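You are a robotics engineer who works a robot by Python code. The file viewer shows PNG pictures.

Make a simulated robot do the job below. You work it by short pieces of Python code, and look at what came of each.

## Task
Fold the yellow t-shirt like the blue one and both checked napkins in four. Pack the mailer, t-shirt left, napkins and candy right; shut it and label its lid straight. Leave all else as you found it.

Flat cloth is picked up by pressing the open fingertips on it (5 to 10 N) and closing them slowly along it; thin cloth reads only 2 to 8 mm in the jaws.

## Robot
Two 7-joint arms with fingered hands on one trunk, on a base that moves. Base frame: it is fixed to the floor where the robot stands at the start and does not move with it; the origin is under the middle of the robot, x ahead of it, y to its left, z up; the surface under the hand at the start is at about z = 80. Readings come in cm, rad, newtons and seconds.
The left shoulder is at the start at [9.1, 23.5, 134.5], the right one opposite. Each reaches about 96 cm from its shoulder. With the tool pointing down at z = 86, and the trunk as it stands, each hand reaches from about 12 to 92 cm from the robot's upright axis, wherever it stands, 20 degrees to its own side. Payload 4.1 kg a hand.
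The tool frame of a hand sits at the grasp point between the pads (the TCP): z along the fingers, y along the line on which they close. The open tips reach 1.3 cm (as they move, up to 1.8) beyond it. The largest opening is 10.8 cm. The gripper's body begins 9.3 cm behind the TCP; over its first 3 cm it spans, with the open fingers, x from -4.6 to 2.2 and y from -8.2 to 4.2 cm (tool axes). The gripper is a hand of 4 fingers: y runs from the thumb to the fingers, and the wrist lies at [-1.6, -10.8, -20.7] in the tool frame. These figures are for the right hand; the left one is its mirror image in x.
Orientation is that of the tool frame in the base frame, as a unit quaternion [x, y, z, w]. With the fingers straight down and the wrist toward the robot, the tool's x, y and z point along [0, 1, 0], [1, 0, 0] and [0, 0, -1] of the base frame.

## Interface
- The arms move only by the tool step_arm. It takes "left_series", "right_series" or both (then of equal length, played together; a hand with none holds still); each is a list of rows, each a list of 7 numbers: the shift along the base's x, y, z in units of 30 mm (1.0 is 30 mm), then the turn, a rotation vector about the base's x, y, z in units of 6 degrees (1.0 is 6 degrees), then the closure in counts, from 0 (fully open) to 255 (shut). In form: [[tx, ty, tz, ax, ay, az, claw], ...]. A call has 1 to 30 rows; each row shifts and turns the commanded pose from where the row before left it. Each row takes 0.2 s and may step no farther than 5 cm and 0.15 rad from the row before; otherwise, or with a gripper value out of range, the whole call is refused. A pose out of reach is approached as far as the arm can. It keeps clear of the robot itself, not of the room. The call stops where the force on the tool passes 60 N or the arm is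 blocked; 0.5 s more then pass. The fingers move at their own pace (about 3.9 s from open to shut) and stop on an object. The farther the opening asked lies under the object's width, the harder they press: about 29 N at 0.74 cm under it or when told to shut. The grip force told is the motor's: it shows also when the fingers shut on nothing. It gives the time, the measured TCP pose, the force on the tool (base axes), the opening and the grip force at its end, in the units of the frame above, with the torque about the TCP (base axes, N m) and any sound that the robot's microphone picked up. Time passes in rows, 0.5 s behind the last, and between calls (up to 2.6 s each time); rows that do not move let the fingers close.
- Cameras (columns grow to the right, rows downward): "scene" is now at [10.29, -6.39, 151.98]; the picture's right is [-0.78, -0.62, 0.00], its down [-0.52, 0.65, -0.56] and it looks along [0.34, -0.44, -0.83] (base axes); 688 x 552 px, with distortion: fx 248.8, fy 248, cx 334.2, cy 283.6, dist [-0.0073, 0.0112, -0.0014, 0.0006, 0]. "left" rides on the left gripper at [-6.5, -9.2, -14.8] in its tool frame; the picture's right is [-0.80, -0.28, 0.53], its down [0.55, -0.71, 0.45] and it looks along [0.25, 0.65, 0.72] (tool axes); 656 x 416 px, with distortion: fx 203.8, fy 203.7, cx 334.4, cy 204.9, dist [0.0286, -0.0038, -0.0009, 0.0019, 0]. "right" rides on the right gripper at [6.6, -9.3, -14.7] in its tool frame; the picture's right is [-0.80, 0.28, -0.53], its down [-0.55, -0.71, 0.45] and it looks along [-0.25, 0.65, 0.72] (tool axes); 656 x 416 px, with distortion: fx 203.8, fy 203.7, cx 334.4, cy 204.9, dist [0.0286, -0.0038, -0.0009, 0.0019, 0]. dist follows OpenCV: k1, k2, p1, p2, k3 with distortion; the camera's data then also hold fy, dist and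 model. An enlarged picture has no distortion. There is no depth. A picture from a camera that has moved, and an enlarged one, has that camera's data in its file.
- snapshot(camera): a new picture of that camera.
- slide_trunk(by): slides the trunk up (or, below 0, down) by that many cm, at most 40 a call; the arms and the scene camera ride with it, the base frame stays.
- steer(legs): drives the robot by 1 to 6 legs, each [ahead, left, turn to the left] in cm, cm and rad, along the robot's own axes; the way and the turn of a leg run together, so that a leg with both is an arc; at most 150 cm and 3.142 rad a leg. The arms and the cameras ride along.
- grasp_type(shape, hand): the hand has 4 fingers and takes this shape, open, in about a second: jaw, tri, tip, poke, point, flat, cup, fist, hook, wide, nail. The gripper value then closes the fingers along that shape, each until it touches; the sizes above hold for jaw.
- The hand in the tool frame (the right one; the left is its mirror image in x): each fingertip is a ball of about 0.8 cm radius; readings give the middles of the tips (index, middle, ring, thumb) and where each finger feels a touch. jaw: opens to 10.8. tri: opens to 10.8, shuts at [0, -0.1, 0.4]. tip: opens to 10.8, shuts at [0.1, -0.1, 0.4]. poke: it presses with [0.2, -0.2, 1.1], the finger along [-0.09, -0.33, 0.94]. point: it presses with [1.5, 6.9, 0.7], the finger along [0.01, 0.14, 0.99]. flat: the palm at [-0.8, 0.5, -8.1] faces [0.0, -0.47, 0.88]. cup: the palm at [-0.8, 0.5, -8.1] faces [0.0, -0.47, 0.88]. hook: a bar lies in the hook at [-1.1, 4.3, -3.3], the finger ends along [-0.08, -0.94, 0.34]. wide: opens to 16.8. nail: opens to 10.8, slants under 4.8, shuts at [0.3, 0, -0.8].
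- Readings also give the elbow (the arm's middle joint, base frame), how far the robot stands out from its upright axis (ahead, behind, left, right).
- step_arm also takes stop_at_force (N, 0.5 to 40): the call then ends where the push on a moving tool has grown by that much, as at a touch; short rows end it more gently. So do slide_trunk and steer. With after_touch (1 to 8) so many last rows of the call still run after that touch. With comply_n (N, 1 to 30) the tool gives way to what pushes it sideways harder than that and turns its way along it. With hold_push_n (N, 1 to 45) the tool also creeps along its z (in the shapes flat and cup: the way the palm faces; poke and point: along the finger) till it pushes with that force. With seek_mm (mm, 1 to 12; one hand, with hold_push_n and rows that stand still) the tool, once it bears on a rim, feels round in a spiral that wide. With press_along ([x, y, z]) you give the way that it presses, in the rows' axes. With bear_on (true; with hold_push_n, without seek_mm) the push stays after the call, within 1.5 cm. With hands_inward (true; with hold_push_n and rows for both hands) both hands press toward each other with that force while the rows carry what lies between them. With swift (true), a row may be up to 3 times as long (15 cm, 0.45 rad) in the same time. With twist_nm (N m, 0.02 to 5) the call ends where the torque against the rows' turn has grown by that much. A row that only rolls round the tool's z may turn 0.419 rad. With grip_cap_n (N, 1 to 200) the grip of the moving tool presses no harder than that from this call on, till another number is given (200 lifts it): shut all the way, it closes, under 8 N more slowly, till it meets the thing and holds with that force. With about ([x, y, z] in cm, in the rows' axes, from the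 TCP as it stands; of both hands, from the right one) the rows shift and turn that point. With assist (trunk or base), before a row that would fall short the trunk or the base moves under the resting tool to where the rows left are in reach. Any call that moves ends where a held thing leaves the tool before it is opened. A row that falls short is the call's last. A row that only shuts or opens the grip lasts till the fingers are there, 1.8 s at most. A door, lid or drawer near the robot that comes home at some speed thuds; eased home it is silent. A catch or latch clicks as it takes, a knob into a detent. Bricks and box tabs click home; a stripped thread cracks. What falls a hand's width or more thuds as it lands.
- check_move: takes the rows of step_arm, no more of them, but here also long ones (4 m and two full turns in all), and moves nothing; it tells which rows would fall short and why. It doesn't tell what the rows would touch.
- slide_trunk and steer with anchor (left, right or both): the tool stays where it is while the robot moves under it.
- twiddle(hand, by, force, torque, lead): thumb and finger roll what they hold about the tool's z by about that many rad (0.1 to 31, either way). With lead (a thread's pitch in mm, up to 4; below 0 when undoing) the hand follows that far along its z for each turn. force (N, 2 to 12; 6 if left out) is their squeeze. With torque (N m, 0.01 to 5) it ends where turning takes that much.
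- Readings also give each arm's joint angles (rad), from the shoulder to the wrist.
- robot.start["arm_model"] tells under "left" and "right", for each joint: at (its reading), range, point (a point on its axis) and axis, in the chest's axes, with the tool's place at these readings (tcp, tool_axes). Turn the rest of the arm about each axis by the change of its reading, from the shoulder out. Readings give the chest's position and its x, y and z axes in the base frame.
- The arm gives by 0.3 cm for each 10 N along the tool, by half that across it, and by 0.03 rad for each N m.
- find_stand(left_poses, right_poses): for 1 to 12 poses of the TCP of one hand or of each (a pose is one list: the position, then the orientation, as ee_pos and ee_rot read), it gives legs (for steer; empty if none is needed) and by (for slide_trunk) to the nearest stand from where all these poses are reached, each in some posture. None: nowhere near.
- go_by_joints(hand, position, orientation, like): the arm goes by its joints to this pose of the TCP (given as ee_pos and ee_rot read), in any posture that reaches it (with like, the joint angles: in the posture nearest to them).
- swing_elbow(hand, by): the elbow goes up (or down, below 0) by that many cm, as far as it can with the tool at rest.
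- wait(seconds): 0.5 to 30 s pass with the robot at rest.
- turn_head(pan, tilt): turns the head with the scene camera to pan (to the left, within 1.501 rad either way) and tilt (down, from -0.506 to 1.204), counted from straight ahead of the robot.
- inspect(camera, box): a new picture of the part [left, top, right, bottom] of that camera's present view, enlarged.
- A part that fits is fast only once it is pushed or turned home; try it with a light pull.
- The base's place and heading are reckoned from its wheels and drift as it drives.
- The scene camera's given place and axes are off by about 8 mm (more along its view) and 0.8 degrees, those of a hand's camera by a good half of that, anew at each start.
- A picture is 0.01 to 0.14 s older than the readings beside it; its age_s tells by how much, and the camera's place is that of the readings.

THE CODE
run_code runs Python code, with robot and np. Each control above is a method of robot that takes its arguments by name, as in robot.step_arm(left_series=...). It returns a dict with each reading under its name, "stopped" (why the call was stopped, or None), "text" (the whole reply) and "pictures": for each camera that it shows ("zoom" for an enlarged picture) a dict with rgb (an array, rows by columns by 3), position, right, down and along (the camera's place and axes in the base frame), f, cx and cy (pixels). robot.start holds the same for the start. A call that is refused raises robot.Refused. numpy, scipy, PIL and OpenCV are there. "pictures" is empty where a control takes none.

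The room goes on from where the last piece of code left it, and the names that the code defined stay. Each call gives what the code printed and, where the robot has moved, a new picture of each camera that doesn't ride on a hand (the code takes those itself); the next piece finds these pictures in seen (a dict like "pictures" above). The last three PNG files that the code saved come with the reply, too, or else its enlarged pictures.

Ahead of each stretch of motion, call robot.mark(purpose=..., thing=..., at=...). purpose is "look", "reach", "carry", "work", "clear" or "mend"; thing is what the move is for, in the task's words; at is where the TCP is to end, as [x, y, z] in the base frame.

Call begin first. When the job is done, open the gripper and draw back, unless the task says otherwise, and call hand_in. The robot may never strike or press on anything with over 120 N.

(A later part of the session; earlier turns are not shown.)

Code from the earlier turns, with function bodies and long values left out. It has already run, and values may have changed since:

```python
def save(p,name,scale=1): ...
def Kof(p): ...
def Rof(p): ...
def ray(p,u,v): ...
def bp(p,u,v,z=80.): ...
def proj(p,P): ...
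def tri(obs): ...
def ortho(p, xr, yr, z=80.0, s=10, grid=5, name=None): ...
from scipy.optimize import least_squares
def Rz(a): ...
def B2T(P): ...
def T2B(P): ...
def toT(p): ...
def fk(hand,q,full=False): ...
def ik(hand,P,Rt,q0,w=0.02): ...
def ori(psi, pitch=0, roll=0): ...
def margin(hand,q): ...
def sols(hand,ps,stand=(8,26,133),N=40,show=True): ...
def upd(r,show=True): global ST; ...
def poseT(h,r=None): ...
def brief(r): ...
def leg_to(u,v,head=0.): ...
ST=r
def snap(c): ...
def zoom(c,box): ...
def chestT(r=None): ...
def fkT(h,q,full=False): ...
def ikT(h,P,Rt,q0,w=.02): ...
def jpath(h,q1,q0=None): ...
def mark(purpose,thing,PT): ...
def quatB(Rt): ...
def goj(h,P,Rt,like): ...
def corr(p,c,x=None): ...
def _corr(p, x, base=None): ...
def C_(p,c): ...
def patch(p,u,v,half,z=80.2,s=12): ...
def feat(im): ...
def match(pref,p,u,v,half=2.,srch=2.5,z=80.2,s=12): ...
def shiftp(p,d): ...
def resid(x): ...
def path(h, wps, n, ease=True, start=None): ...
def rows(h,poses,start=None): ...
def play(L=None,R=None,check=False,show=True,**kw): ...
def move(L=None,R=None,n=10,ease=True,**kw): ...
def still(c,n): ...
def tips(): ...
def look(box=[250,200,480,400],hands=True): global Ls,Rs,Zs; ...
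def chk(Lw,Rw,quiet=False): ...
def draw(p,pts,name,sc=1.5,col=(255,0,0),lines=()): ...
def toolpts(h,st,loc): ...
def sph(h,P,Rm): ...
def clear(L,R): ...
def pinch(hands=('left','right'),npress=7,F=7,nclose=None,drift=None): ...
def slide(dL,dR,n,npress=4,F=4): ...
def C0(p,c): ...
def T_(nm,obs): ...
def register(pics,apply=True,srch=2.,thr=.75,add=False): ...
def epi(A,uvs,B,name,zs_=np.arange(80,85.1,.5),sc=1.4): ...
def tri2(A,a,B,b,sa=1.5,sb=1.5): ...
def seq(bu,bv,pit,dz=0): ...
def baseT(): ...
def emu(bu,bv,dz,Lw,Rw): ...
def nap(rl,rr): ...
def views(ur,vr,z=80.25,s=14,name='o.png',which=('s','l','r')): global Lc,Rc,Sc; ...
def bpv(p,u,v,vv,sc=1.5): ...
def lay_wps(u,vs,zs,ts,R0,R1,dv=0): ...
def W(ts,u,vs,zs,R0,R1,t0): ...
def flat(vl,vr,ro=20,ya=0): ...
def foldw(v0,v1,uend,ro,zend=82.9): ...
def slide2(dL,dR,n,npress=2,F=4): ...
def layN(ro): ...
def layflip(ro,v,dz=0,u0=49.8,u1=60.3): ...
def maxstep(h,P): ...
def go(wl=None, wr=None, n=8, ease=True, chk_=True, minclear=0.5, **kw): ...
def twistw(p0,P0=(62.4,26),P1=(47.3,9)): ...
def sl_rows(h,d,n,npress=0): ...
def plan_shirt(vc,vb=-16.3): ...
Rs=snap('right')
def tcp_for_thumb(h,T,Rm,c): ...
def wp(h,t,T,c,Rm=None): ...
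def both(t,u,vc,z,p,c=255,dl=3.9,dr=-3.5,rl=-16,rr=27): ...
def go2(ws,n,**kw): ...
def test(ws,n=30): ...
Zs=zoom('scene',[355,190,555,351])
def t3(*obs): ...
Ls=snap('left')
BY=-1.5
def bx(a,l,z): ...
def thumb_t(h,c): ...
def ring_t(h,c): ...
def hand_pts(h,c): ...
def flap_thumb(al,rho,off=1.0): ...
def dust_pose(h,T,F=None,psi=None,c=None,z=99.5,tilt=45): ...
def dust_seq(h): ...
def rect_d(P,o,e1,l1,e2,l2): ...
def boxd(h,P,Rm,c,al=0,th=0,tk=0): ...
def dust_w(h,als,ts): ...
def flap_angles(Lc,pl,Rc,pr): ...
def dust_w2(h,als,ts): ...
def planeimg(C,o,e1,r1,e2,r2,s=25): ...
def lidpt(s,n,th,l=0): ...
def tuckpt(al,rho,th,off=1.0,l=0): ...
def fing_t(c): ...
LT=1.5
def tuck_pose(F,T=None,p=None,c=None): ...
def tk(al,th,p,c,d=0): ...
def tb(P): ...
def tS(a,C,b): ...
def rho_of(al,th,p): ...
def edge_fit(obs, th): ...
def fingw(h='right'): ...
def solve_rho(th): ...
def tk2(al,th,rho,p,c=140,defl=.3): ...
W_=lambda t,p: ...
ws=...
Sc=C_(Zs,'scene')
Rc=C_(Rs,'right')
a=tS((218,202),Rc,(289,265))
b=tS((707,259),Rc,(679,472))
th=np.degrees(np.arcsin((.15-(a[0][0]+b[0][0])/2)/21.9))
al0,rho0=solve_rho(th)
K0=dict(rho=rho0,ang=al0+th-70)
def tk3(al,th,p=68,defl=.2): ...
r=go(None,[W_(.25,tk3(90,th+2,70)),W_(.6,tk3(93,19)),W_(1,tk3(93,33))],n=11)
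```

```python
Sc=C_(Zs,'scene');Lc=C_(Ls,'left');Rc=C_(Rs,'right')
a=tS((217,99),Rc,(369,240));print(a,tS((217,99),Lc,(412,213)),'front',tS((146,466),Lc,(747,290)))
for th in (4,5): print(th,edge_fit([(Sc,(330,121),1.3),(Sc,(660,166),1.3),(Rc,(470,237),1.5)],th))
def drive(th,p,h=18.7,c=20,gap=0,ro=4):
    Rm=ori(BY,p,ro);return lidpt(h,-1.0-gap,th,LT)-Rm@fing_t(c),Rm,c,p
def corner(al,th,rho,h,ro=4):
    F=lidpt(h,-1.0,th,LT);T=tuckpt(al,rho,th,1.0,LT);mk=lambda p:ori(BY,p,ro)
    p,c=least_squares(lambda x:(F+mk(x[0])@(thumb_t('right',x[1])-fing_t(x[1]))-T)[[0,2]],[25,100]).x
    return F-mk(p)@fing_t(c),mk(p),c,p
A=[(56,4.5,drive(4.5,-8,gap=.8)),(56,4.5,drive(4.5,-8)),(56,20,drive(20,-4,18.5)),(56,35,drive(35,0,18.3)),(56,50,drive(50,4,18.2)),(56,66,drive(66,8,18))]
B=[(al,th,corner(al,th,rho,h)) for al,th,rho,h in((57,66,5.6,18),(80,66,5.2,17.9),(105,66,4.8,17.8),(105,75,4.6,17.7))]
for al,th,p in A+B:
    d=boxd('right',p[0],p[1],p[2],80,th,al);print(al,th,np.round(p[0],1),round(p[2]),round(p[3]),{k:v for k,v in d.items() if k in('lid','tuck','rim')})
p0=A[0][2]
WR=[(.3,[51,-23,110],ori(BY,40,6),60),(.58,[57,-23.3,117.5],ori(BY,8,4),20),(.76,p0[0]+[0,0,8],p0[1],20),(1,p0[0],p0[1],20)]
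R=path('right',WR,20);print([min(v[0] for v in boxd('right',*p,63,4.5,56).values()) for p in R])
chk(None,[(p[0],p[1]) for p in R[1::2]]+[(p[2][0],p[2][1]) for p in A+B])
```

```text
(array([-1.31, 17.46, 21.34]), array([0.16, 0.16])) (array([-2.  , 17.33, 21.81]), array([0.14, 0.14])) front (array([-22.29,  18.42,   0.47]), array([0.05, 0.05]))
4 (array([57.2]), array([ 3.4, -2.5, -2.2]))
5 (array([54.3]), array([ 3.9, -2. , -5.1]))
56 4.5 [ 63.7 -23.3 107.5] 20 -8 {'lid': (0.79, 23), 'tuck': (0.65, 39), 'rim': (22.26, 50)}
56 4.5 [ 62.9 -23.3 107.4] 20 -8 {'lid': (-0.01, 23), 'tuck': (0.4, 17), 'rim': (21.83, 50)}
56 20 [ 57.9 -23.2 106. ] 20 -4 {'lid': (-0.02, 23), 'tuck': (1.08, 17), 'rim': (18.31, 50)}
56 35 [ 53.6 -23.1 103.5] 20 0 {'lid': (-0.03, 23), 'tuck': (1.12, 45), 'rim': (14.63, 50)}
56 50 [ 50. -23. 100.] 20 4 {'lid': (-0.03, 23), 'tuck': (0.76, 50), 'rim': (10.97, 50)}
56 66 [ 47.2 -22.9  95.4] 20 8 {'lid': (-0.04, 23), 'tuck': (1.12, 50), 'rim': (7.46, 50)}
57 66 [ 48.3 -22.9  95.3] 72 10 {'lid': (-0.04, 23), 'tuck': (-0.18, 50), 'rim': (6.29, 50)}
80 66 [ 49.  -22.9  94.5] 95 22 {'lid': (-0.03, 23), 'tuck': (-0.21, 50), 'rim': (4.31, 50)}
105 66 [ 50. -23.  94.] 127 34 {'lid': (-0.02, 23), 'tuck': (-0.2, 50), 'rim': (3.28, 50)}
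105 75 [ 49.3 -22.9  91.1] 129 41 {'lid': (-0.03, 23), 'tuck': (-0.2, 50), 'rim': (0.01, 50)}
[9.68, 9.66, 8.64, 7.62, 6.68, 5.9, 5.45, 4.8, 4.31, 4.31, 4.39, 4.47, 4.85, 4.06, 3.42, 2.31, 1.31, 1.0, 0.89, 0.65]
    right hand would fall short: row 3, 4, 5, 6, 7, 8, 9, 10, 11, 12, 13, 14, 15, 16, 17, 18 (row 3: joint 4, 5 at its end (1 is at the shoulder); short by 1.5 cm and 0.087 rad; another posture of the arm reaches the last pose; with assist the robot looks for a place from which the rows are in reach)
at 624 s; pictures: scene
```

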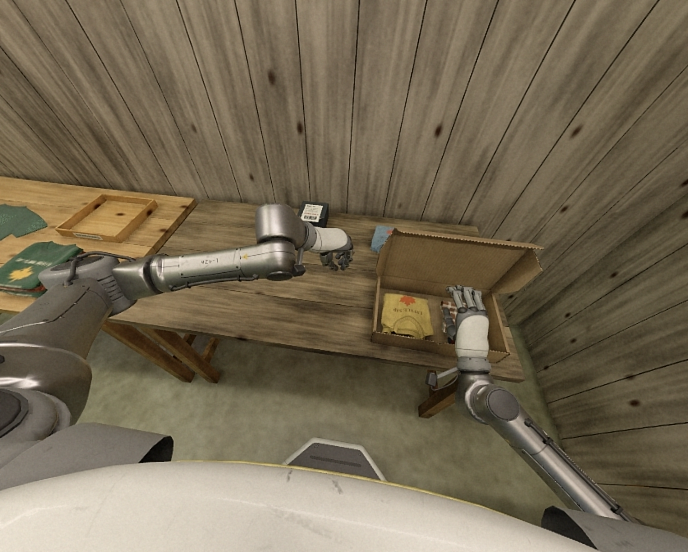

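```python
LT=5.5
def drive(th,p,h=18.7,c=20,gap=0,ro=-5):
    Rm=ori(BY,p,ro);return lidpt(h,-1.0-gap,th,LT)-Rm@fing_t(c),Rm,c,p
def corner(al,th,rho,h,ro=-5):
    F=lidpt(h,-1.0,th,LT);T=tuckpt(al,rho,th,1.0,LT);mk=lambda p:ori(BY,p,ro)
    p,c=least_squares(lambda x:(F+mk(x[0])@(thumb_t('left',x[1])-fing_t(x[1]))-T)[[0,2]],[25,100]).x
    return F-mk(p)@fing_t(c),mk(p),c,p
A=[(56,4.5,drive(4.5,-8,gap=1.0)),(56,4.5,drive(4.5,-8)),(56,20,drive(20,-4,18.5)),(56,35,drive(35,0,18.3)),(56,50,drive(50,4,18.2)),(56,66,drive(66,8,18))]
B=[(al,th,corner(al,th,rho,h)) for al,th,rho,h in((57,66,5.4,18),(80,66,5.0,17.9),(105,66,4.6,17.8),(105,75,4.4,17.7))]
p0=A[0][2]
WL=[(.35,[58,0,115],ori(-35,3,2),100),(.62,[62,-14,118],ori(-8,-5,-4),20),(.76,p0[0]+[0,0,8],p0[1],20),(1,p0[0],p0[1],20)]
L=path('left',WL,20);print([min(v[0] for v in boxd('left',*p,63,4.5,56).values()) for p in L])
chk([(p[0],p[1]) for p in L[1::2]]+[(p[2][0],p[2][1]) for p in A+B]+[(drive(90,15,18,60)[0],drive(90,15,18,60)[1])],None)
for ps,pi,ro in((90,15,-10),(90,20,-5),(80,20,-10),(90,30,-15)):
    Rm=ori(ps+BY,pi,ro);Pb=bx(1.9,-2,85.5);print(ps,pi,ro,{k:v for k,v in boxd('right',Pb,Rm,250,85,66,56).items() if k in('lid','fr')})
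    chk(None,[([47,-42,101],ori(30,45,-5)),([54,-56,104],ori(70,25,-15)),([66,-46,100],Rm),(Pb+[0,0,8],Rm),(Pb,Rm)])
```

```text
[7.77, 7.71, 7.29, 7.06, 6.7, 6.11, 4.86, 3.61, 2.67, 3.75, 4.99, 5.71, 5.44, 4.01, 3.14, 2.22, 1.38, 1.18, 1.08, 0.53]
    left hand would fall short: row 20, 21 (row 20: the arm would meet the other arm; short by 3.1 cm and 0.175 rad; the last pose is in reach with the trunk moved by -5.0 cm; with assist the robot looks for a place from which the rows are in reach)
90 15 -10 {'lid': (-0.55, 6), 'fr': (3.34, 51)}
    every row is in reach
90 20 -5 {'lid': (-0.3, 6), 'fr': (3.14, 51)}
    right hand would fall short: row 5 (row 5: the arm is stretched; short by 1.1 cm and 0.0 rad; the last pose is in reach with the trunk moved by -5.0 cm; with assist the robot looks for a place from which the rows are in reach)
80 20 -10 {'lid': (-0.62, 40), 'fr': (2.06, 51)}
    every row is in reach
90 30 -15 {'lid': (-1.76, 51), 'fr': (-1.75, 51)}
    every row is in reach
at 624 s; pictures: scene
```

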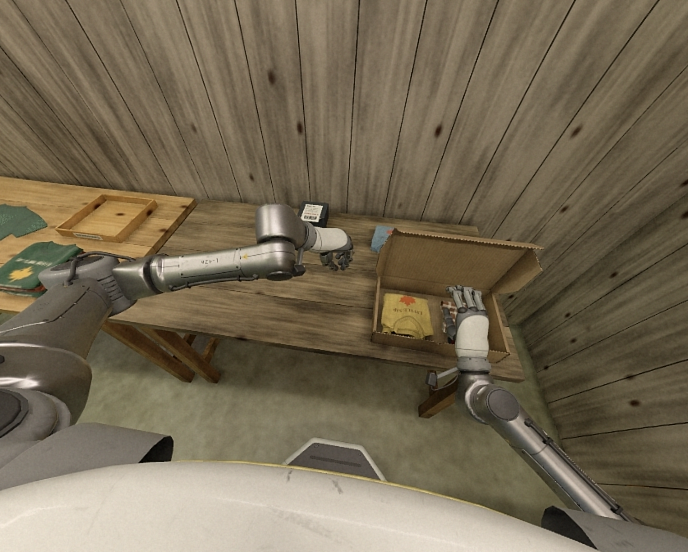

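```python
LT=0.3
A=[(56,4.5,drive(4.5,-8,gap=1.0)),(56,4.5,drive(4.5,-8)),(56,20,drive(20,-4,18.5)),(56,35,drive(35,0,18.3)),(56,50,drive(50,4,18.2)),(56,66,drive(66,8,18))]
p0=A[0][2]
WL=[(.33,[58,-1,115],ori(-35,3,2),100),(.62,[62,-18,118],ori(-8,-5,-4),20),(.77,p0[0]+[0,0,8],p0[1],20),(1,p0[0],p0[1],20)]
WR=[(.35,[47,-42,101],ori(30,45,-5),180),(.8,[54,-55,102],ori(72,22,-15),250),(1,[56,-56,102],ori(85,18,-15),250)]
L=path('left',WL,24);R=path('right',WR,24)
print([min(v[0] for v in boxd('left',*p,63,4.5,56).values()) for p in L]);print([min(v[0] for v in boxd('right',*p,63,4.5,56).values()) for p in R])
mark('mend','mailer lid',p0[0])
r=go(WL,WR,n=24)
look([335,170,585,370])
```

```text
[7.74, 7.68, 7.28, 6.94, 6.58, 6.36, 5.36, 4.1, 2.97, 2.21, 2.96, 4.0, 4.95, 5.62, 5.8, 5.06, 4.01, 3.3, 2.61, 1.72, 1.26, 1.16, 1.07, 0.53]
[8.94, 9.09, 9.3, 9.55, 9.84, 9.99, 10.17, 10.34, 10.24, 10.53, 10.19, 9.82, 9.48, 9.3, 9.27, 9.33, 9.38, 9.22, 9.17, 9.1, 9.02, 8.91, 8.79, 8.67]
rows 24 clear 26.2
t 629.6 stopped: None | robot [-0.82, 1.69, -0.375] chest z 133.07
  left T [ 63.97 -24.55 107.4 ] y [ 0.99 -0.03 -0.14] z [-0.14 -0.08 -0.99] F [-2.36 -1.38  2.  ] open 10.01 grip 0.0 
      q [ 1.41 -0.01 -1.2   1.21  0.81 -1.46  1.48] elbow [ 43.  11. 126.]
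  right T [ 56.07 -56.08 101.9 ] y [0.09 0.95 0.31] z [ 0.28  0.28 -0.92] F [-0.    0.54  0.8 ] open 0.21 grip 0.1 
      q [ 0.7   1.38 -1.26  0.88 -0.22  1.38  0.8 ] elbow [ 21. -59. 128.]
  * left joints allow a turn about the tool's z of: [1.745, -0.524]
  * right joints allow a turn about the tool's z of: [4.189, -4.363]
at 630 s; pictures: scene, l.png, r.png, s.png
```

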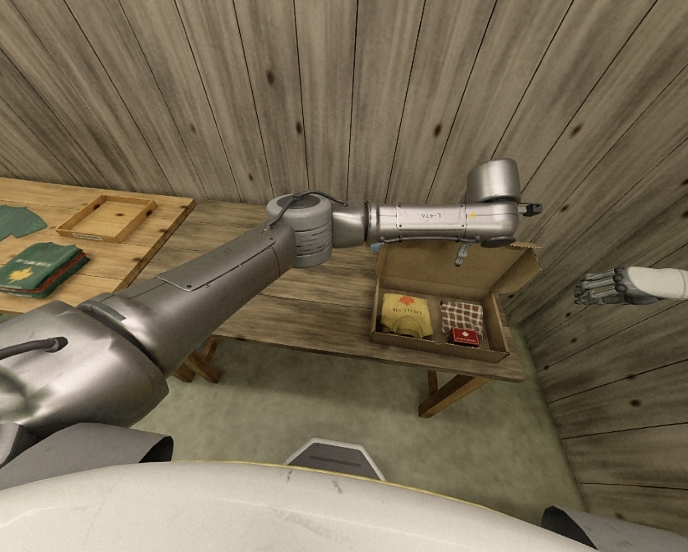

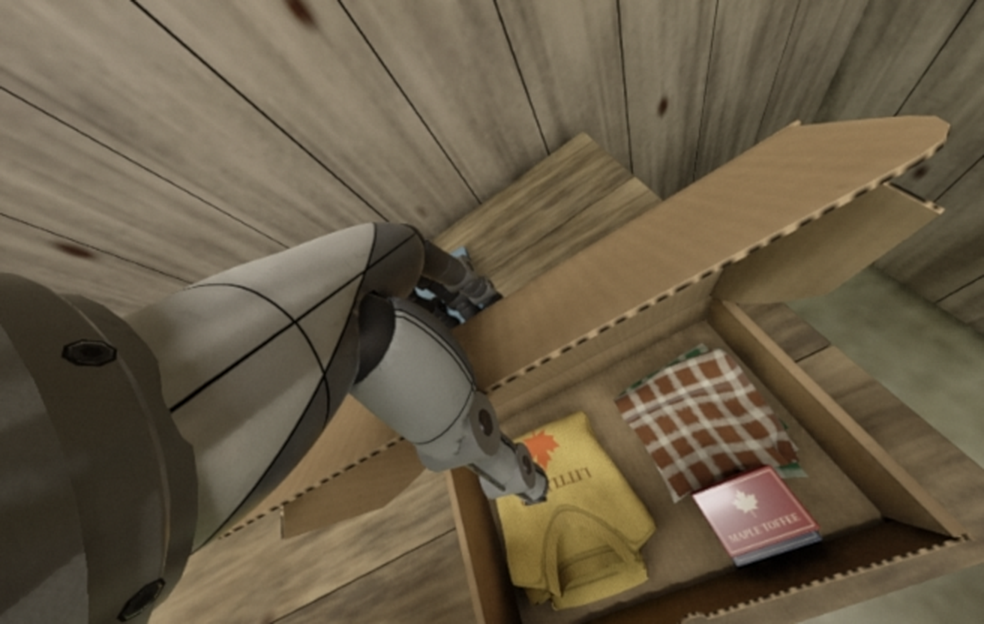

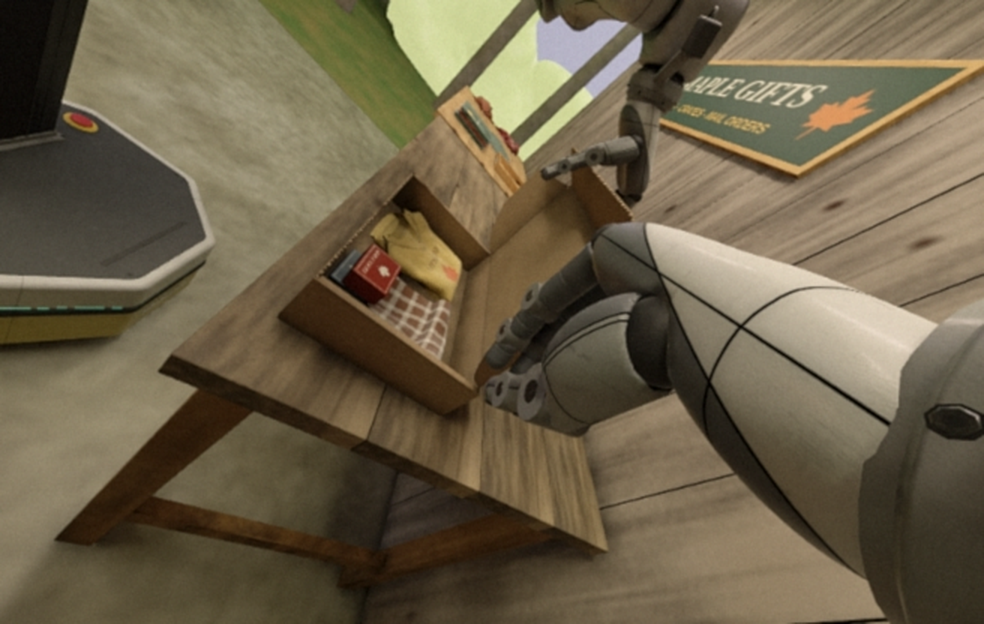

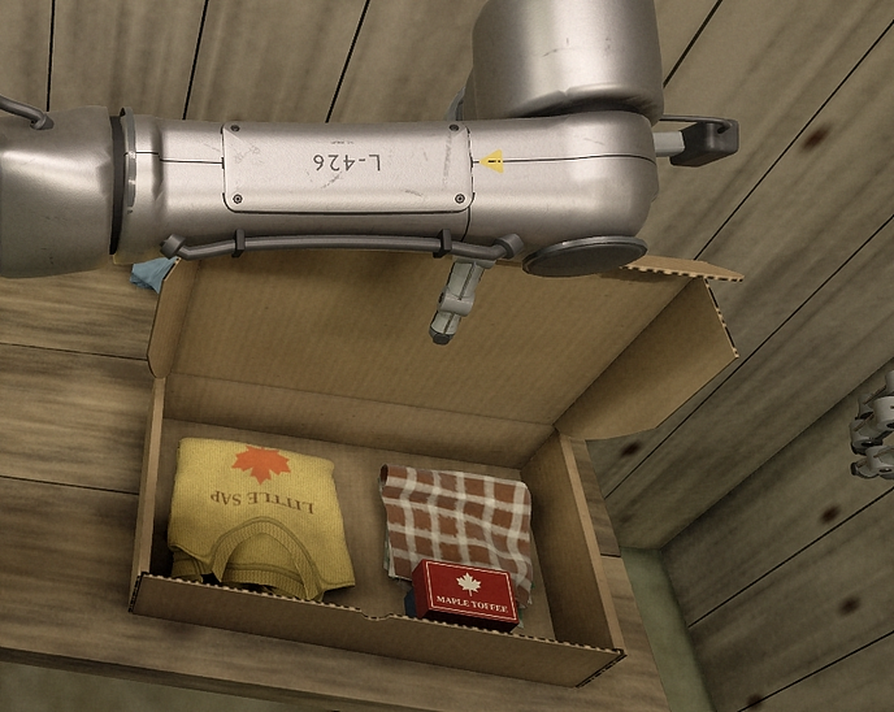

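```python
mark('work','mailer lid',A[3][2][0])
r=go([W_(.12,A[1][2]),W_(.56,A[2][2]),W_(1,A[3][2])],None,n=10,stop_at_force=15)
print([l for l in r['text'].split('\n') if 'touch' in l or 'sound' in l or 'left_fingertips' in l])
look([345,215,575,400])
```

```text
rows 10 clear 26.2
t 634.7 stopped: None | robot [-0.82, 1.69, -0.375] chest z 133.04
  left T [ 53.51 -24.12 103.6 ] y [ 1.   -0.02  0.  ] z [-0.   -0.08 -1.  ] F [3.32 0.04 3.5 ] open 9.8 grip 0.0 
      q [ 1.26  0.02 -1.35  1.62  0.55 -1.65  1.78] elbow [ 42.  14. 121.]
  right T [ 56.09 -56.05 101.86] y [0.09 0.95 0.31] z [ 0.28  0.28 -0.92] F [0.19 0.61 0.7 ] open 0.21 grip 0.1 
      q [ 0.7   1.37 -1.26  0.88 -0.23  1.38  0.8 ] elbow [ 21. -59. 128.]
  * left_touch: [[-0.83, 5.02, 0.65], [0.93, 5.12, 0.76], -, [0.12, -3.79, -4.81]]
  * left joints allow a turn about the tool's z of: [2.618, -0.873]
['left_fingertips: [[-0.94, 5.62, 0.38], [1.02, 5.65, 0.41], [2.7, 5.85, -0.02], [0.72, -5.66, 0.36]]', 'left_touch: [[-0.83, 5.02, 0.65], [0.93, 5.12, 0.76], -, [0.12, -3.79, -4.81]]']
at 635 s; pictures: scene, l.png, r.png, s.png
```

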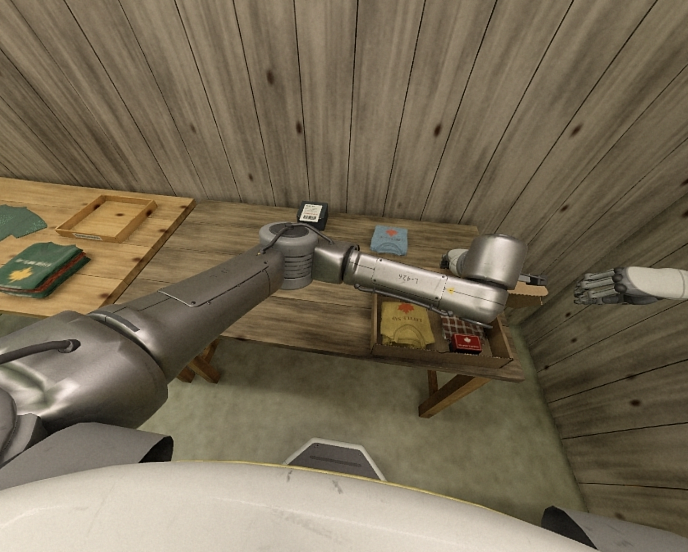

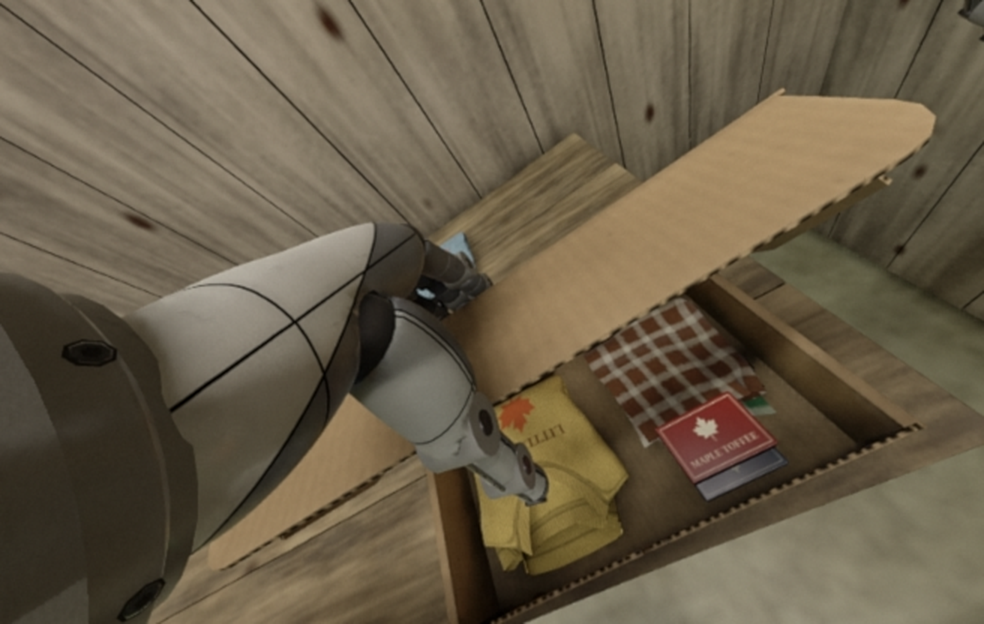

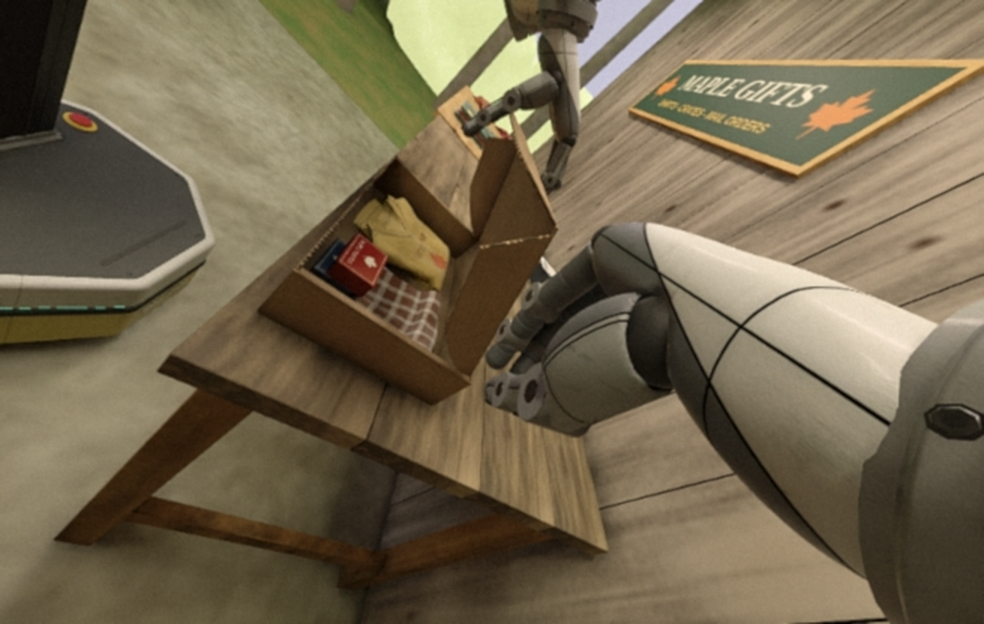

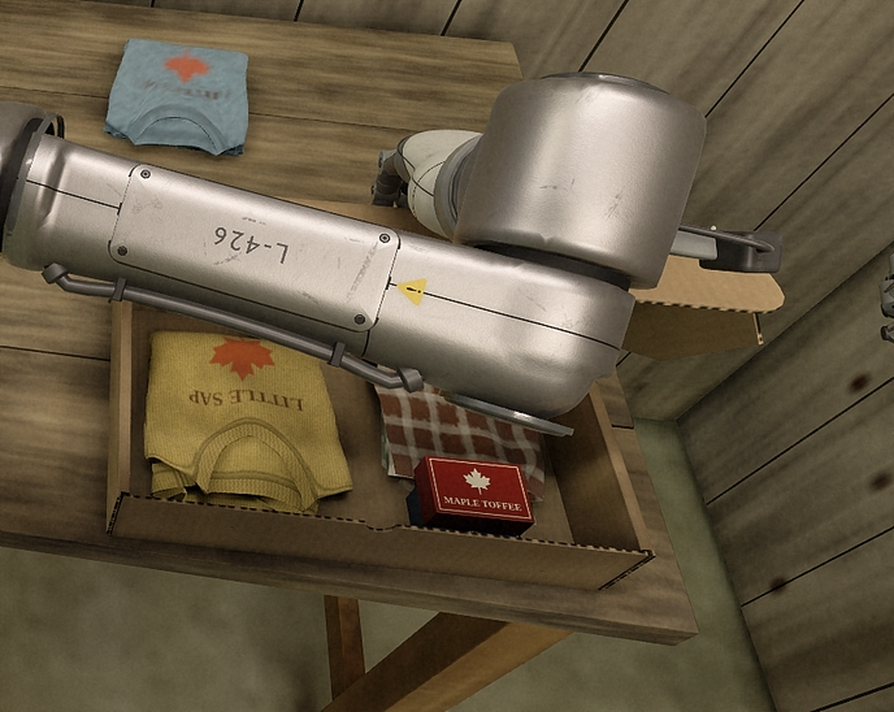

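```python
Sc=C_(Zs,'scene');Lc=C_(Ls,'left');Rc=C_(Rs,'right')
print('frontL',tS((122,491),Rc,(396,158)),'frontR',tS((647,552),Rc,(296,268)),tS((647,552),Lc,(915,424)))
print('lidTR',tri2(Lc,(783,91),Rc,(557,229)),tb(tri2(Lc,(783,91),Rc,(557,229))[0]))
print('flapR',tb(tri2(Lc,(888,178),Rc,(480,245))[0]))
Z=zoom('right',[270,200,350,280]);save(Z,'r.png',1.5)
Z=zoom('right',[280,110,360,190]);save(Z,'r2.png',1.5)
Z=zoom('left',[440,130,540,230]);save(Z,'l.png',1.5)
```

```text
frontL (array([-25.68,  17.78,  -0.11]), array([0.06, 0.06])) frontR (array([-23.95, -19.21,  -0.09]), array([0.13, 0.13])) (array([-23.75, -19.43,  -0.26]), array([0.11, 0.11]))
lidTR (array([ 56.73, -42.49, 107.16]), array([0.04, 0.04])) [-11.61 -17.83  19.66]
flapR [-15.47 -20.43  14.6 ]
at 635 s; pictures: r.png, r2.png, l.png
```

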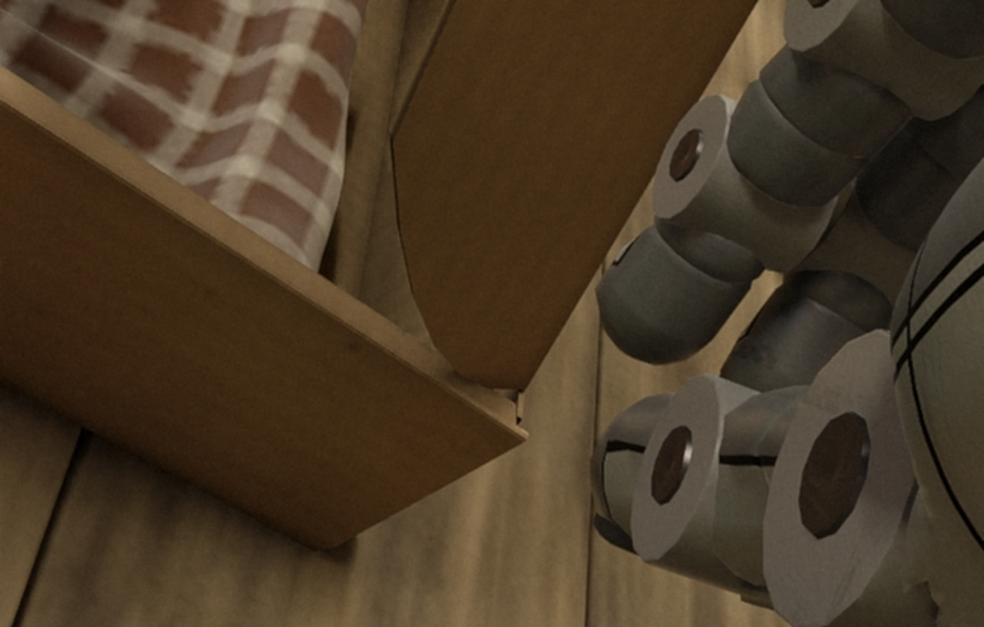

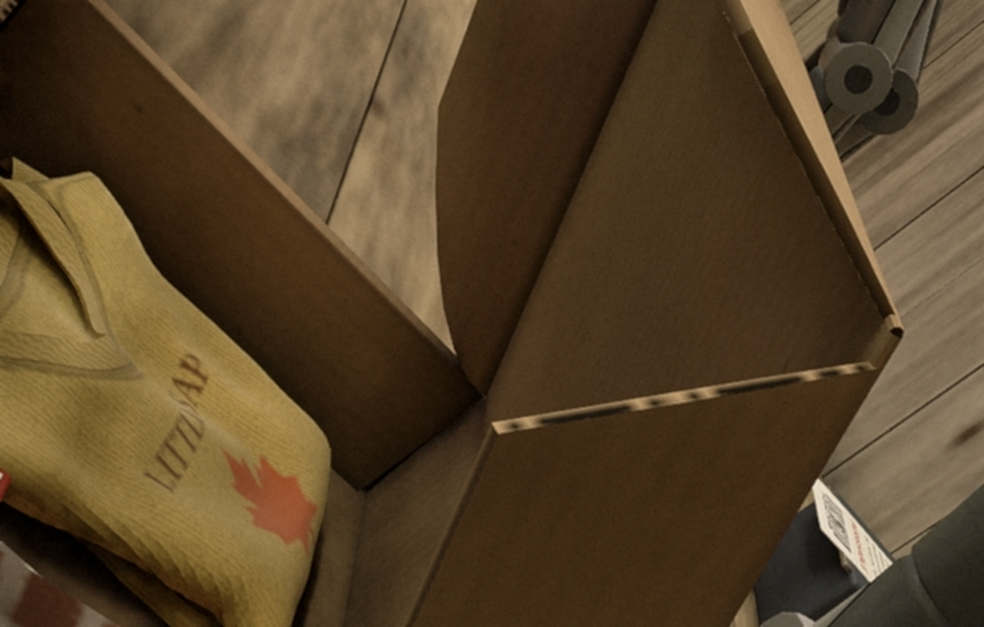

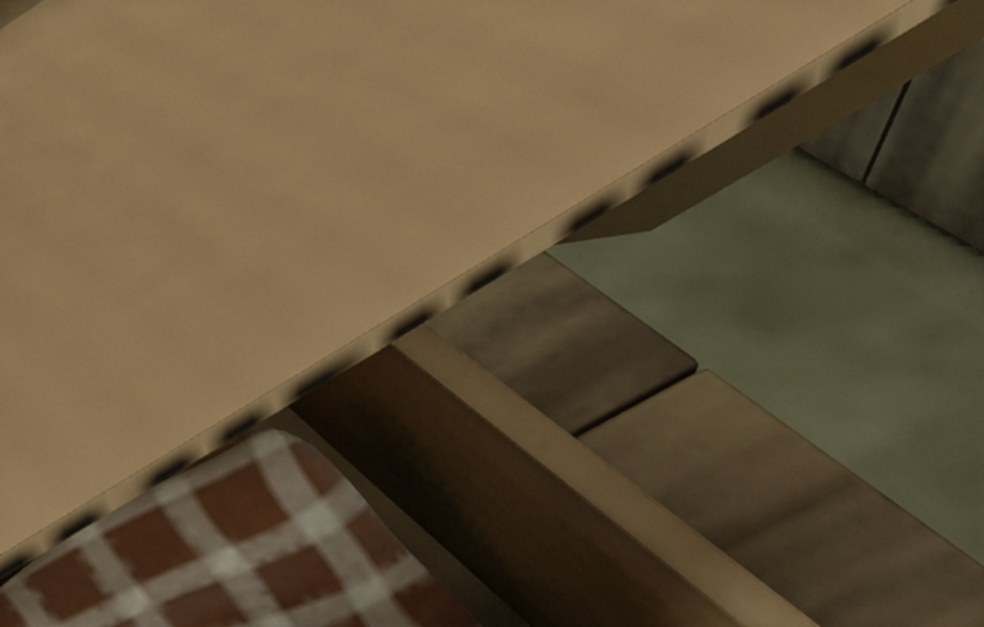

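```python
BO=bx(-2.55,.45,0);BY=1.25
print('frontL',tS((122,491),Rc,(396,158)),'frontR',tS((647,552),Rc,(296,268)),'lidTR',tb(tri2(Lc,(783,91),Rc,(557,229))[0]),'fingers',tb(fingw('left')))
for th in (25,26,27,28): print(th,edge_fit([(Sc,(700,303),1.3),(Sc,(760,310),1.3),(Lc,(700,283),1.5),(Lc,(880,173),1.5),(Lc,(560,362),1.5)],th))
RP=ori(85,12,-8)
def tipc(h,Rm,P): return P-Rm@np.array([0,0,.4])
def pressR(th,al=62,rho=1.7,l=-11,d=0): return tipc('right',RP,tuckpt(al,rho,th,1.05+d,l))
for th in (26.5,35,43,52):
    pr=pressR(th);pl=drive(th,np.interp(th,[26,52],[0,5]),17.5)
    print(th,np.round(pr,1),np.round(pl[0],1),{k:v for k,v in boxd('right',pr,RP,250,75,th,62).items() if k in('lid','tuck')},clear([(pl[0],pl[1])],[(pr,RP)]))
chk(None,[([55,-47,112],RP),(pressR(26.5,d=3),RP),(pressR(26.5),RP),(pressR(52),RP)])
```

```text
frontL (array([-22.27,  18.42,  -0.11]), array([0.06, 0.06])) frontR (array([-22.32, -18.61,  -0.09]), array([0.13, 0.13])) lidTR [ -9.93 -17.82  19.66] fingers [-7.11  0.36 15.71]
25 (array([66.]), array([ 5.7,  4.7, -4.9, -3.2, -0.6]))
26 (array([59.1]), array([ 4.1,  3.1, -3.8, -2. ,  0.4]))
27 (array([52.9]), array([ 2.7,  1.6, -3. , -1.1,  1.2]))
28 (array([47.2]), array([ 1.4,  0.3, -2.3, -0.4,  1.8]))
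26.5 [ 55.2 -35.8 108.5] [ 53.8 -24.3 104. ] {'lid': (0.39, 23), 'tuck': (-0.26, 50)} [6.6]
35 [ 52.2 -35.8 106.6] [ 51.4 -24.4 102.6] {'lid': (0.22, 23), 'tuck': (-0.23, 50)} [6.6]
43 [ 49.8 -35.9 104.4] [ 49.5 -24.4 101.1] {'lid': (0.08, 23), 'tuck': (-0.2, 50)} [6.5]
52 [ 47.4 -35.9 101.6] [ 47.5 -24.5  99. ] {'lid': (-0.07, 23), 'tuck': (-0.22, 23)} [6.6]
    every row is in reach
at 635 s; pictures: scene
```

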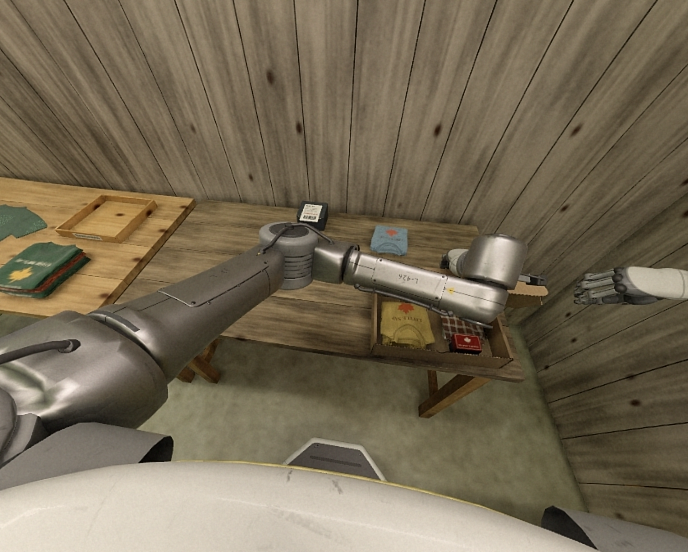

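```python
mark('reach','mailer lid',pressR(27.3,55,d=.3))
WR=[(.5,[55.5,-47,112],RP,250),(.8,pressR(27.3,55,d=3),RP,250),(1,pressR(27.3,55,d=.3),RP,250)]
R=path('right',WR,10);print([min(v[0] for v in boxd('right',*p,66,27.3,55).values()) for p in R])
r=go(None,WR,n=10)
ths=(31,36,42);ts=(.3,.62,1)
mark('work','mailer lid',pressR(ths[-1],62,d=-.3))
WL=[W_(t,drive(th,np.interp(th,[27,52],[0,4]),np.interp(th,[27,42],[17.3,18.5]),c=8,gap=.15)) for t,th in zip(ts,ths)]
WR=[(t,pressR(th,62,d=-.3),RP,250) for t,th in zip(ts,ths)]
r=go(WL,WR,n=7,stop_at_force=20)
print([l for l in r['text'].split('\n') if 'touch' in l or 'sound' in l])
look([345,215,575,400])
```

```text
[8.59, 8.73, 8.26, 6.92, 4.9, 3.13, 2.87, 2.37, 1.15, 0.03]
rows 13 clear 7.0
t 637.9 stopped: None | robot [-0.82, 1.69, -0.375] chest z 133.03
  left T [ 53.42 -24.11 103.58] y [ 1.   -0.02  0.  ] z [-0.   -0.09 -1.  ] F [2.84 0.17 1.4 ] open 10.01 grip 0.1 
      q [ 1.26  0.02 -1.35  1.62  0.55 -1.65  1.78] elbow [ 42.  14. 121.]
  right T [ 54.98 -35.74 109.12] y [0.08 0.97 0.21] z [ 0.17  0.19 -0.97] F [-0.78 -1.82  4.9 ] open 0.23 grip 0.1 
      q [ 0.92  1.52 -1.28  1.59 -0.52  0.92  1.36] elbow [ 21. -59. 135.]
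  * left_touch: [[-0.88, 5.17, 0.76], -, -, -]
  * right_touch: [-, -, -, [0.47, -1.35, 1.28]]
  * right joints allow a turn about the tool's z of: [1.047, -4.887]
rows 7 clear 6.6
t 640.6 stopped: stopped in row 5 (right hand): the force on the tool changed by as much as was asked; the commanded pose now lies on the row's line, as far along as the tool got | robot [-0.83, 1.69, -0.375] chest z 133.02
  left T [ 51.1  -24.33 103.2 ] y [1.   0.03 0.03] z [ 0.04 -0.09 -1.  ] F [3.47 0.74 2.6 ] open 10.17 grip 0.2 
      q [ 1.25 -0.01 -1.38  1.66  0.5  -1.73  1.87] elbow [ 41.  13. 120.]
  right T [ 52.08 -35.74 107.23] y [0.08 0.97 0.22] z [ 0.18  0.2  -0.96] F [-1.6  -2.47  7.9 ] open 0.16 grip 0.1 
      q [ 0.83  1.57 -1.26  1.68 -0.49  0.85  1.29] elbow [ 18. -60. 136.]
  * left_touch: [[-1.01, 5.59, 0.55], [1.04, 5.56, 0.69], -, -]
  * right_touch: [-, [-1.41, 0.73, 1.37], [-3.15, 0.83, 0.9], [-0.65, -1.49, 1.32]]
  * left joints allow a turn about the tool's z of: [1.571, -0.873]
  * right joints allow a turn about the tool's z of: [2.793, -4.887]
  * stopped in row 5 (right hand): the force on the tool changed by as much as was asked; the commanded pose now lies on the row's line, as far along as the tool got
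['left_touch: [[-1.01, 5.59, 0.55], [1.04, 5.56, 0.69], -, -]', 'right_touch: [-, [-1.41, 0.73, 1.37], [-3.15, 0.83, 0.9], [-0.65, -1.49, 1.32]]']
at 641 s; pictures: scene, l.png, r.png, s.png
```

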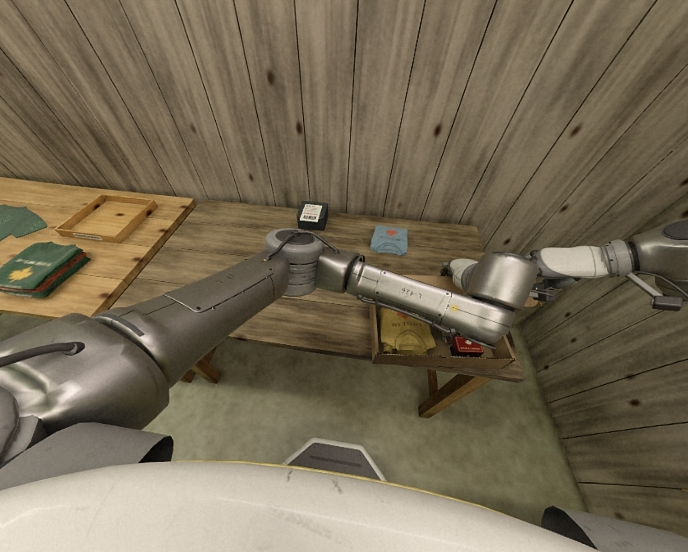

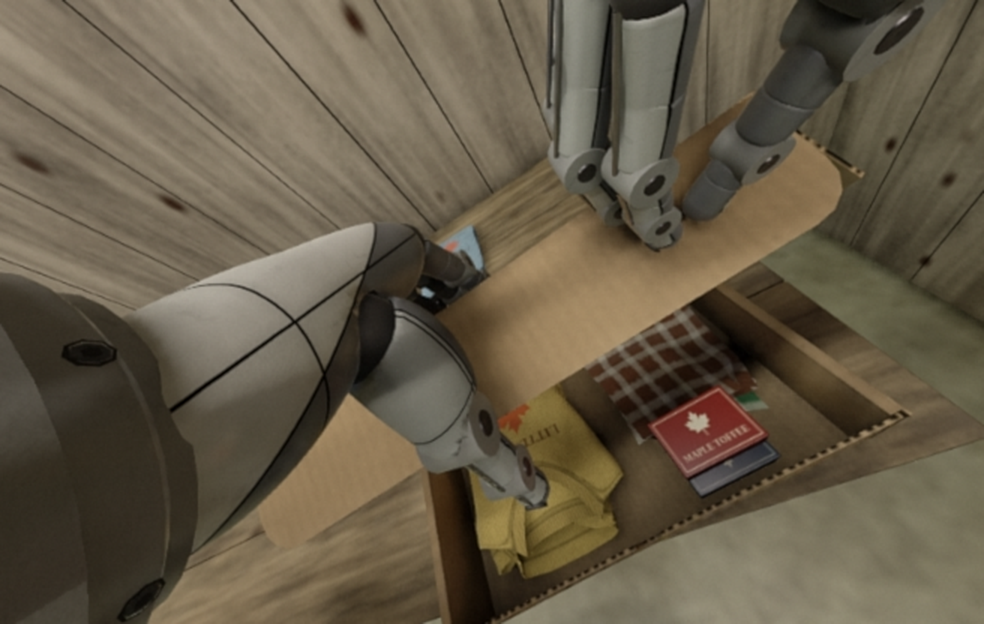

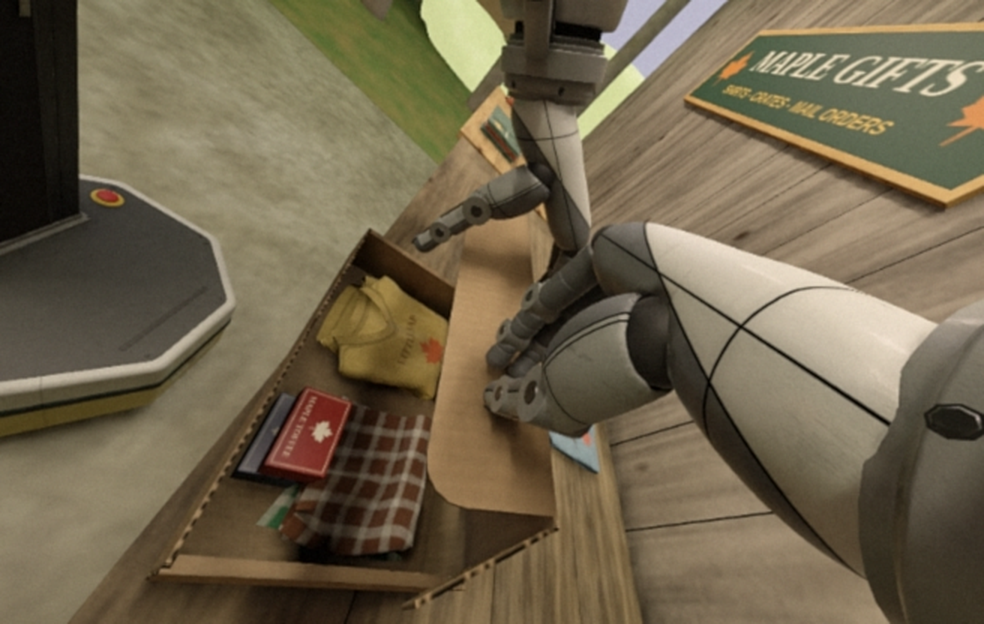

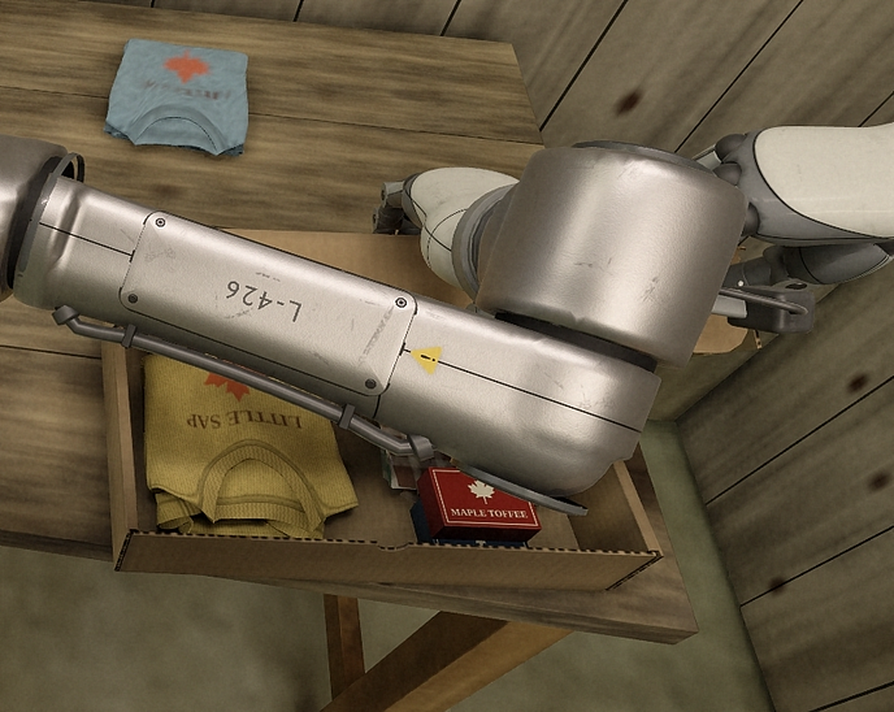

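```python
Sc=C_(Zs,'scene');Lc=C_(Ls,'left');Rc=C_(Rs,'right')
fl=tri2(Sc,(131,531),Rc,(369,231),1.3,1.5);fr=tri2(Sc,(656,553),Rc,(160,574),1.3,1.5);fr2=tri2(Lc,(903,412),Rc,(160,574))
print(fl,fr,fr2)
print('lidTR',tri2(Lc,(752,94),Rc,(557,529)),'flapR',tri2(Lc,(864,175),Rc,(404,606)))
```

```text
(array([40.58, -7.25, 87.27]), array([0.05, 0.05])) (array([ 44.45, -44.52,  86.97]), array([0.21, 0.21])) (array([ 44.34, -44.61,  86.8 ]), array([0.06, 0.06]))
lidTR (array([ 56.42, -42.13, 106.73]), array([0.03, 0.03])) flapR (array([ 52.43, -45.26, 101.4 ]), array([0.22, 0.22]))
at 641 s; pictures: none, as the robot has not moved
```

```python
BY=5.8;BO=np.array([42.5,-25.9,0])+22.27*np.array([np.cos(np.radians(BY)),np.sin(np.radians(BY)),0])+Rz(np.radians(BY))@np.array([0,.1,0])
print(BO,tb(fl[0]),tb(fr2[0]))
def lidax(th):
    t=np.radians(th);M=Rz(np.radians(BY));return M@np.array([-np.sin(t),0,np.cos(t)]),M@np.array([-np.cos(t),0,-np.sin(t)]),M@np.array([0,1.,0])
def fing3(h,c):
    sx=1 if h=='right' else -1;y=6.15-5.35*c/255;return np.array([[sx*.9,y,.4],[sx*-1,y,.42],[sx*-2.8,y,0]])
def side(h,th,al,beta=42,gam=35,ht=16,w=4.7,gap=0,c=None):
    # beta: angle of the closing line from the lid plane; gam: tilt of the fingers toward the hinge
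    s=1 if h=='left' else -1;S,N,V=lidax(th);V=V*s;b=np.radians(beta);g=np.radians(gam)
    y=-np.sin(b)*N-np.cos(b)*V;z0=np.cos(b)*N-np.sin(b)*V;z=np.cos(g)*z0-np.sin(g)*S;Rm=np.c_[np.cross(y,z),y,z]
    a=np.radians(al);T=lidpt(ht,w*np.sin(a)-1.0*np.cos(a),th,s*(17.45+w*np.cos(a)+1.0*np.sin(a)));O=lidpt(0,0,th)
    if c is None: c=least_squares(lambda x:[((T+(fing3(h,x[0])-thumb_t(h,x[0]))@Rm.T-O)@N).max()+1.0+gap],[80]).x[0]
    P=T-Rm@thumb_t(h,c);Fw=P+fing3(h,c)@Rm.T
    return P,Rm,c,np.round(np.c_[(Fw-O)@S,(Fw-O)@N,(Fw-O)@V],1)
for beta,gam in((42,35),(42,25),(50,30),(36,30)):
  for th,al in((14,63),(14,92),(60,92)):
    p=side('left',th,al,beta,gam);print(beta,gam,th,al,np.round(p[0],1),round(p[2]),p[3].tolist(),{k:v for k,v in boxd('left',*p[:3],al,th,56).items() if k!='fr'})
```

```text
[ 64.65 -23.55   0.  ] [-22.3   18.65  -0.23] [-22.33 -18.9   -0.7 ]
42 35 14 63 [ 58.1  -6.6 103.2] 103 [[17.0, -1.0, 14.0], [15.4, -1.8, 14.7], [14.2, -2.8, 15.6]] {'lid': (-0.0, 11), 'tuck': (3.44, 3), 'fl': (-0.05, 50), 'rim': (13.33, 50)}
42 35 14 92 [ 57.8  -9.5 103.2] 65 [[17.1, -1.0, 10.6], [15.5, -1.8, 11.3], [14.3, -2.8, 12.2]] {'lid': (0.0, 11), 'tuck': (2.6, 38), 'fl': (-0.05, 50), 'rim': (12.99, 50)}
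42 35 60 92 [ 48.2 -10.4  94.4] 65 [[17.1, -1.0, 10.6], [15.5, -1.8, 11.3], [14.3, -2.8, 12.2]] {'lid': (0.0, 11), 'tuck': (2.6, 38), 'fl': (-0.05, 50), 'rim': (2.52, 50)}
42 25 14 63 [ 58.   -6.5 103.2] 108 [[17.1, -1.0, 14.3], [15.4, -1.6, 14.8], [13.9, -2.4, 15.6]] {'lid': (0.0, 11), 'tuck': (3.77, 7), 'fl': (-0.05, 50), 'rim': (13.08, 35)}
42 25 14 92 [ 57.8  -9.3 103.2] 71 [[17.2, -1.0, 10.9], [15.5, -1.6, 11.4], [14.0, -2.4, 12.2]] {'lid': (-0.0, 11), 'tuck': (3.59, 6), 'fl': (-0.05, 50), 'rim': (12.99, 50)}
42 25 60 92 [ 48.2 -10.3  94.4] 71 [[17.2, -1.0, 10.9], [15.5, -1.6, 11.4], [14.0, -2.4, 12.2]] {'lid': (-0.0, 11), 'tuck': (3.59, 6), 'fl': (-0.05, 50), 'rim': (2.52, 50)}
50 30 14 63 [ 58.   -5.7 103.2] 133 [[17.0, -1.0, 15.6], [15.3, -1.6, 16.3], [14.0, -2.4, 17.3]] {'lid': (0.0, 11), 'tuck': (3.67, 6), 'fl': (-0.05, 50), 'rim': (12.86, 35)}
50 30 14 92 [ 57.7  -8.4 103.1] 100 [[17.1, -1.0, 12.5], [15.4, -1.6, 13.2], [14.1, -2.4, 14.2]] {'lid': (0.0, 11), 'tuck': (3.42, 3), 'fl': (-0.05, 50), 'rim': (12.99, 50)}
50 30 60 92 [48.2 -9.4 94.4] 100 [[17.1, -1.0, 12.5], [15.4, -1.6, 13.2], [14.1, -2.4, 14.2]] {'lid': (0.0, 11), 'tuck': (3.42, 3), 'fl': (-0.05, 50), 'rim': (2.52, 50)}
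36 30 14 63 [ 58.1  -7.3 103.3] 76 [[17.1, -1.0, 12.7], [15.5, -1.8, 13.2], [14.1, -2.8, 13.9]] {'lid': (0.0, 11), 'tuck': (3.53, 6), 'fl': (-0.05, 50), 'rim': (13.33, 50)}
36 30 14 92 [ 57.9 -10.3 103.3] 33 [[17.2, -1.0, 9.0], [15.6, -1.8, 9.5], [14.2, -2.8, 10.3]] {'lid': (0.0, 11), 'tuck': (2.21, 38), 'fl': (-0.05, 50), 'rim': (12.99, 50)}
36 30 60 92 [ 48.3 -11.3  94.5] 33 [[17.2, -1.0, 9.0], [15.6, -1.8, 9.5], [14.2, -2.8, 10.3]] {'lid': (-0.0, 11), 'tuck': (2.21, 38), 'fl': (-0.05, 50), 'rim': (2.52, 50)}
at 641 s; pictures: none, as the robot has not moved
```

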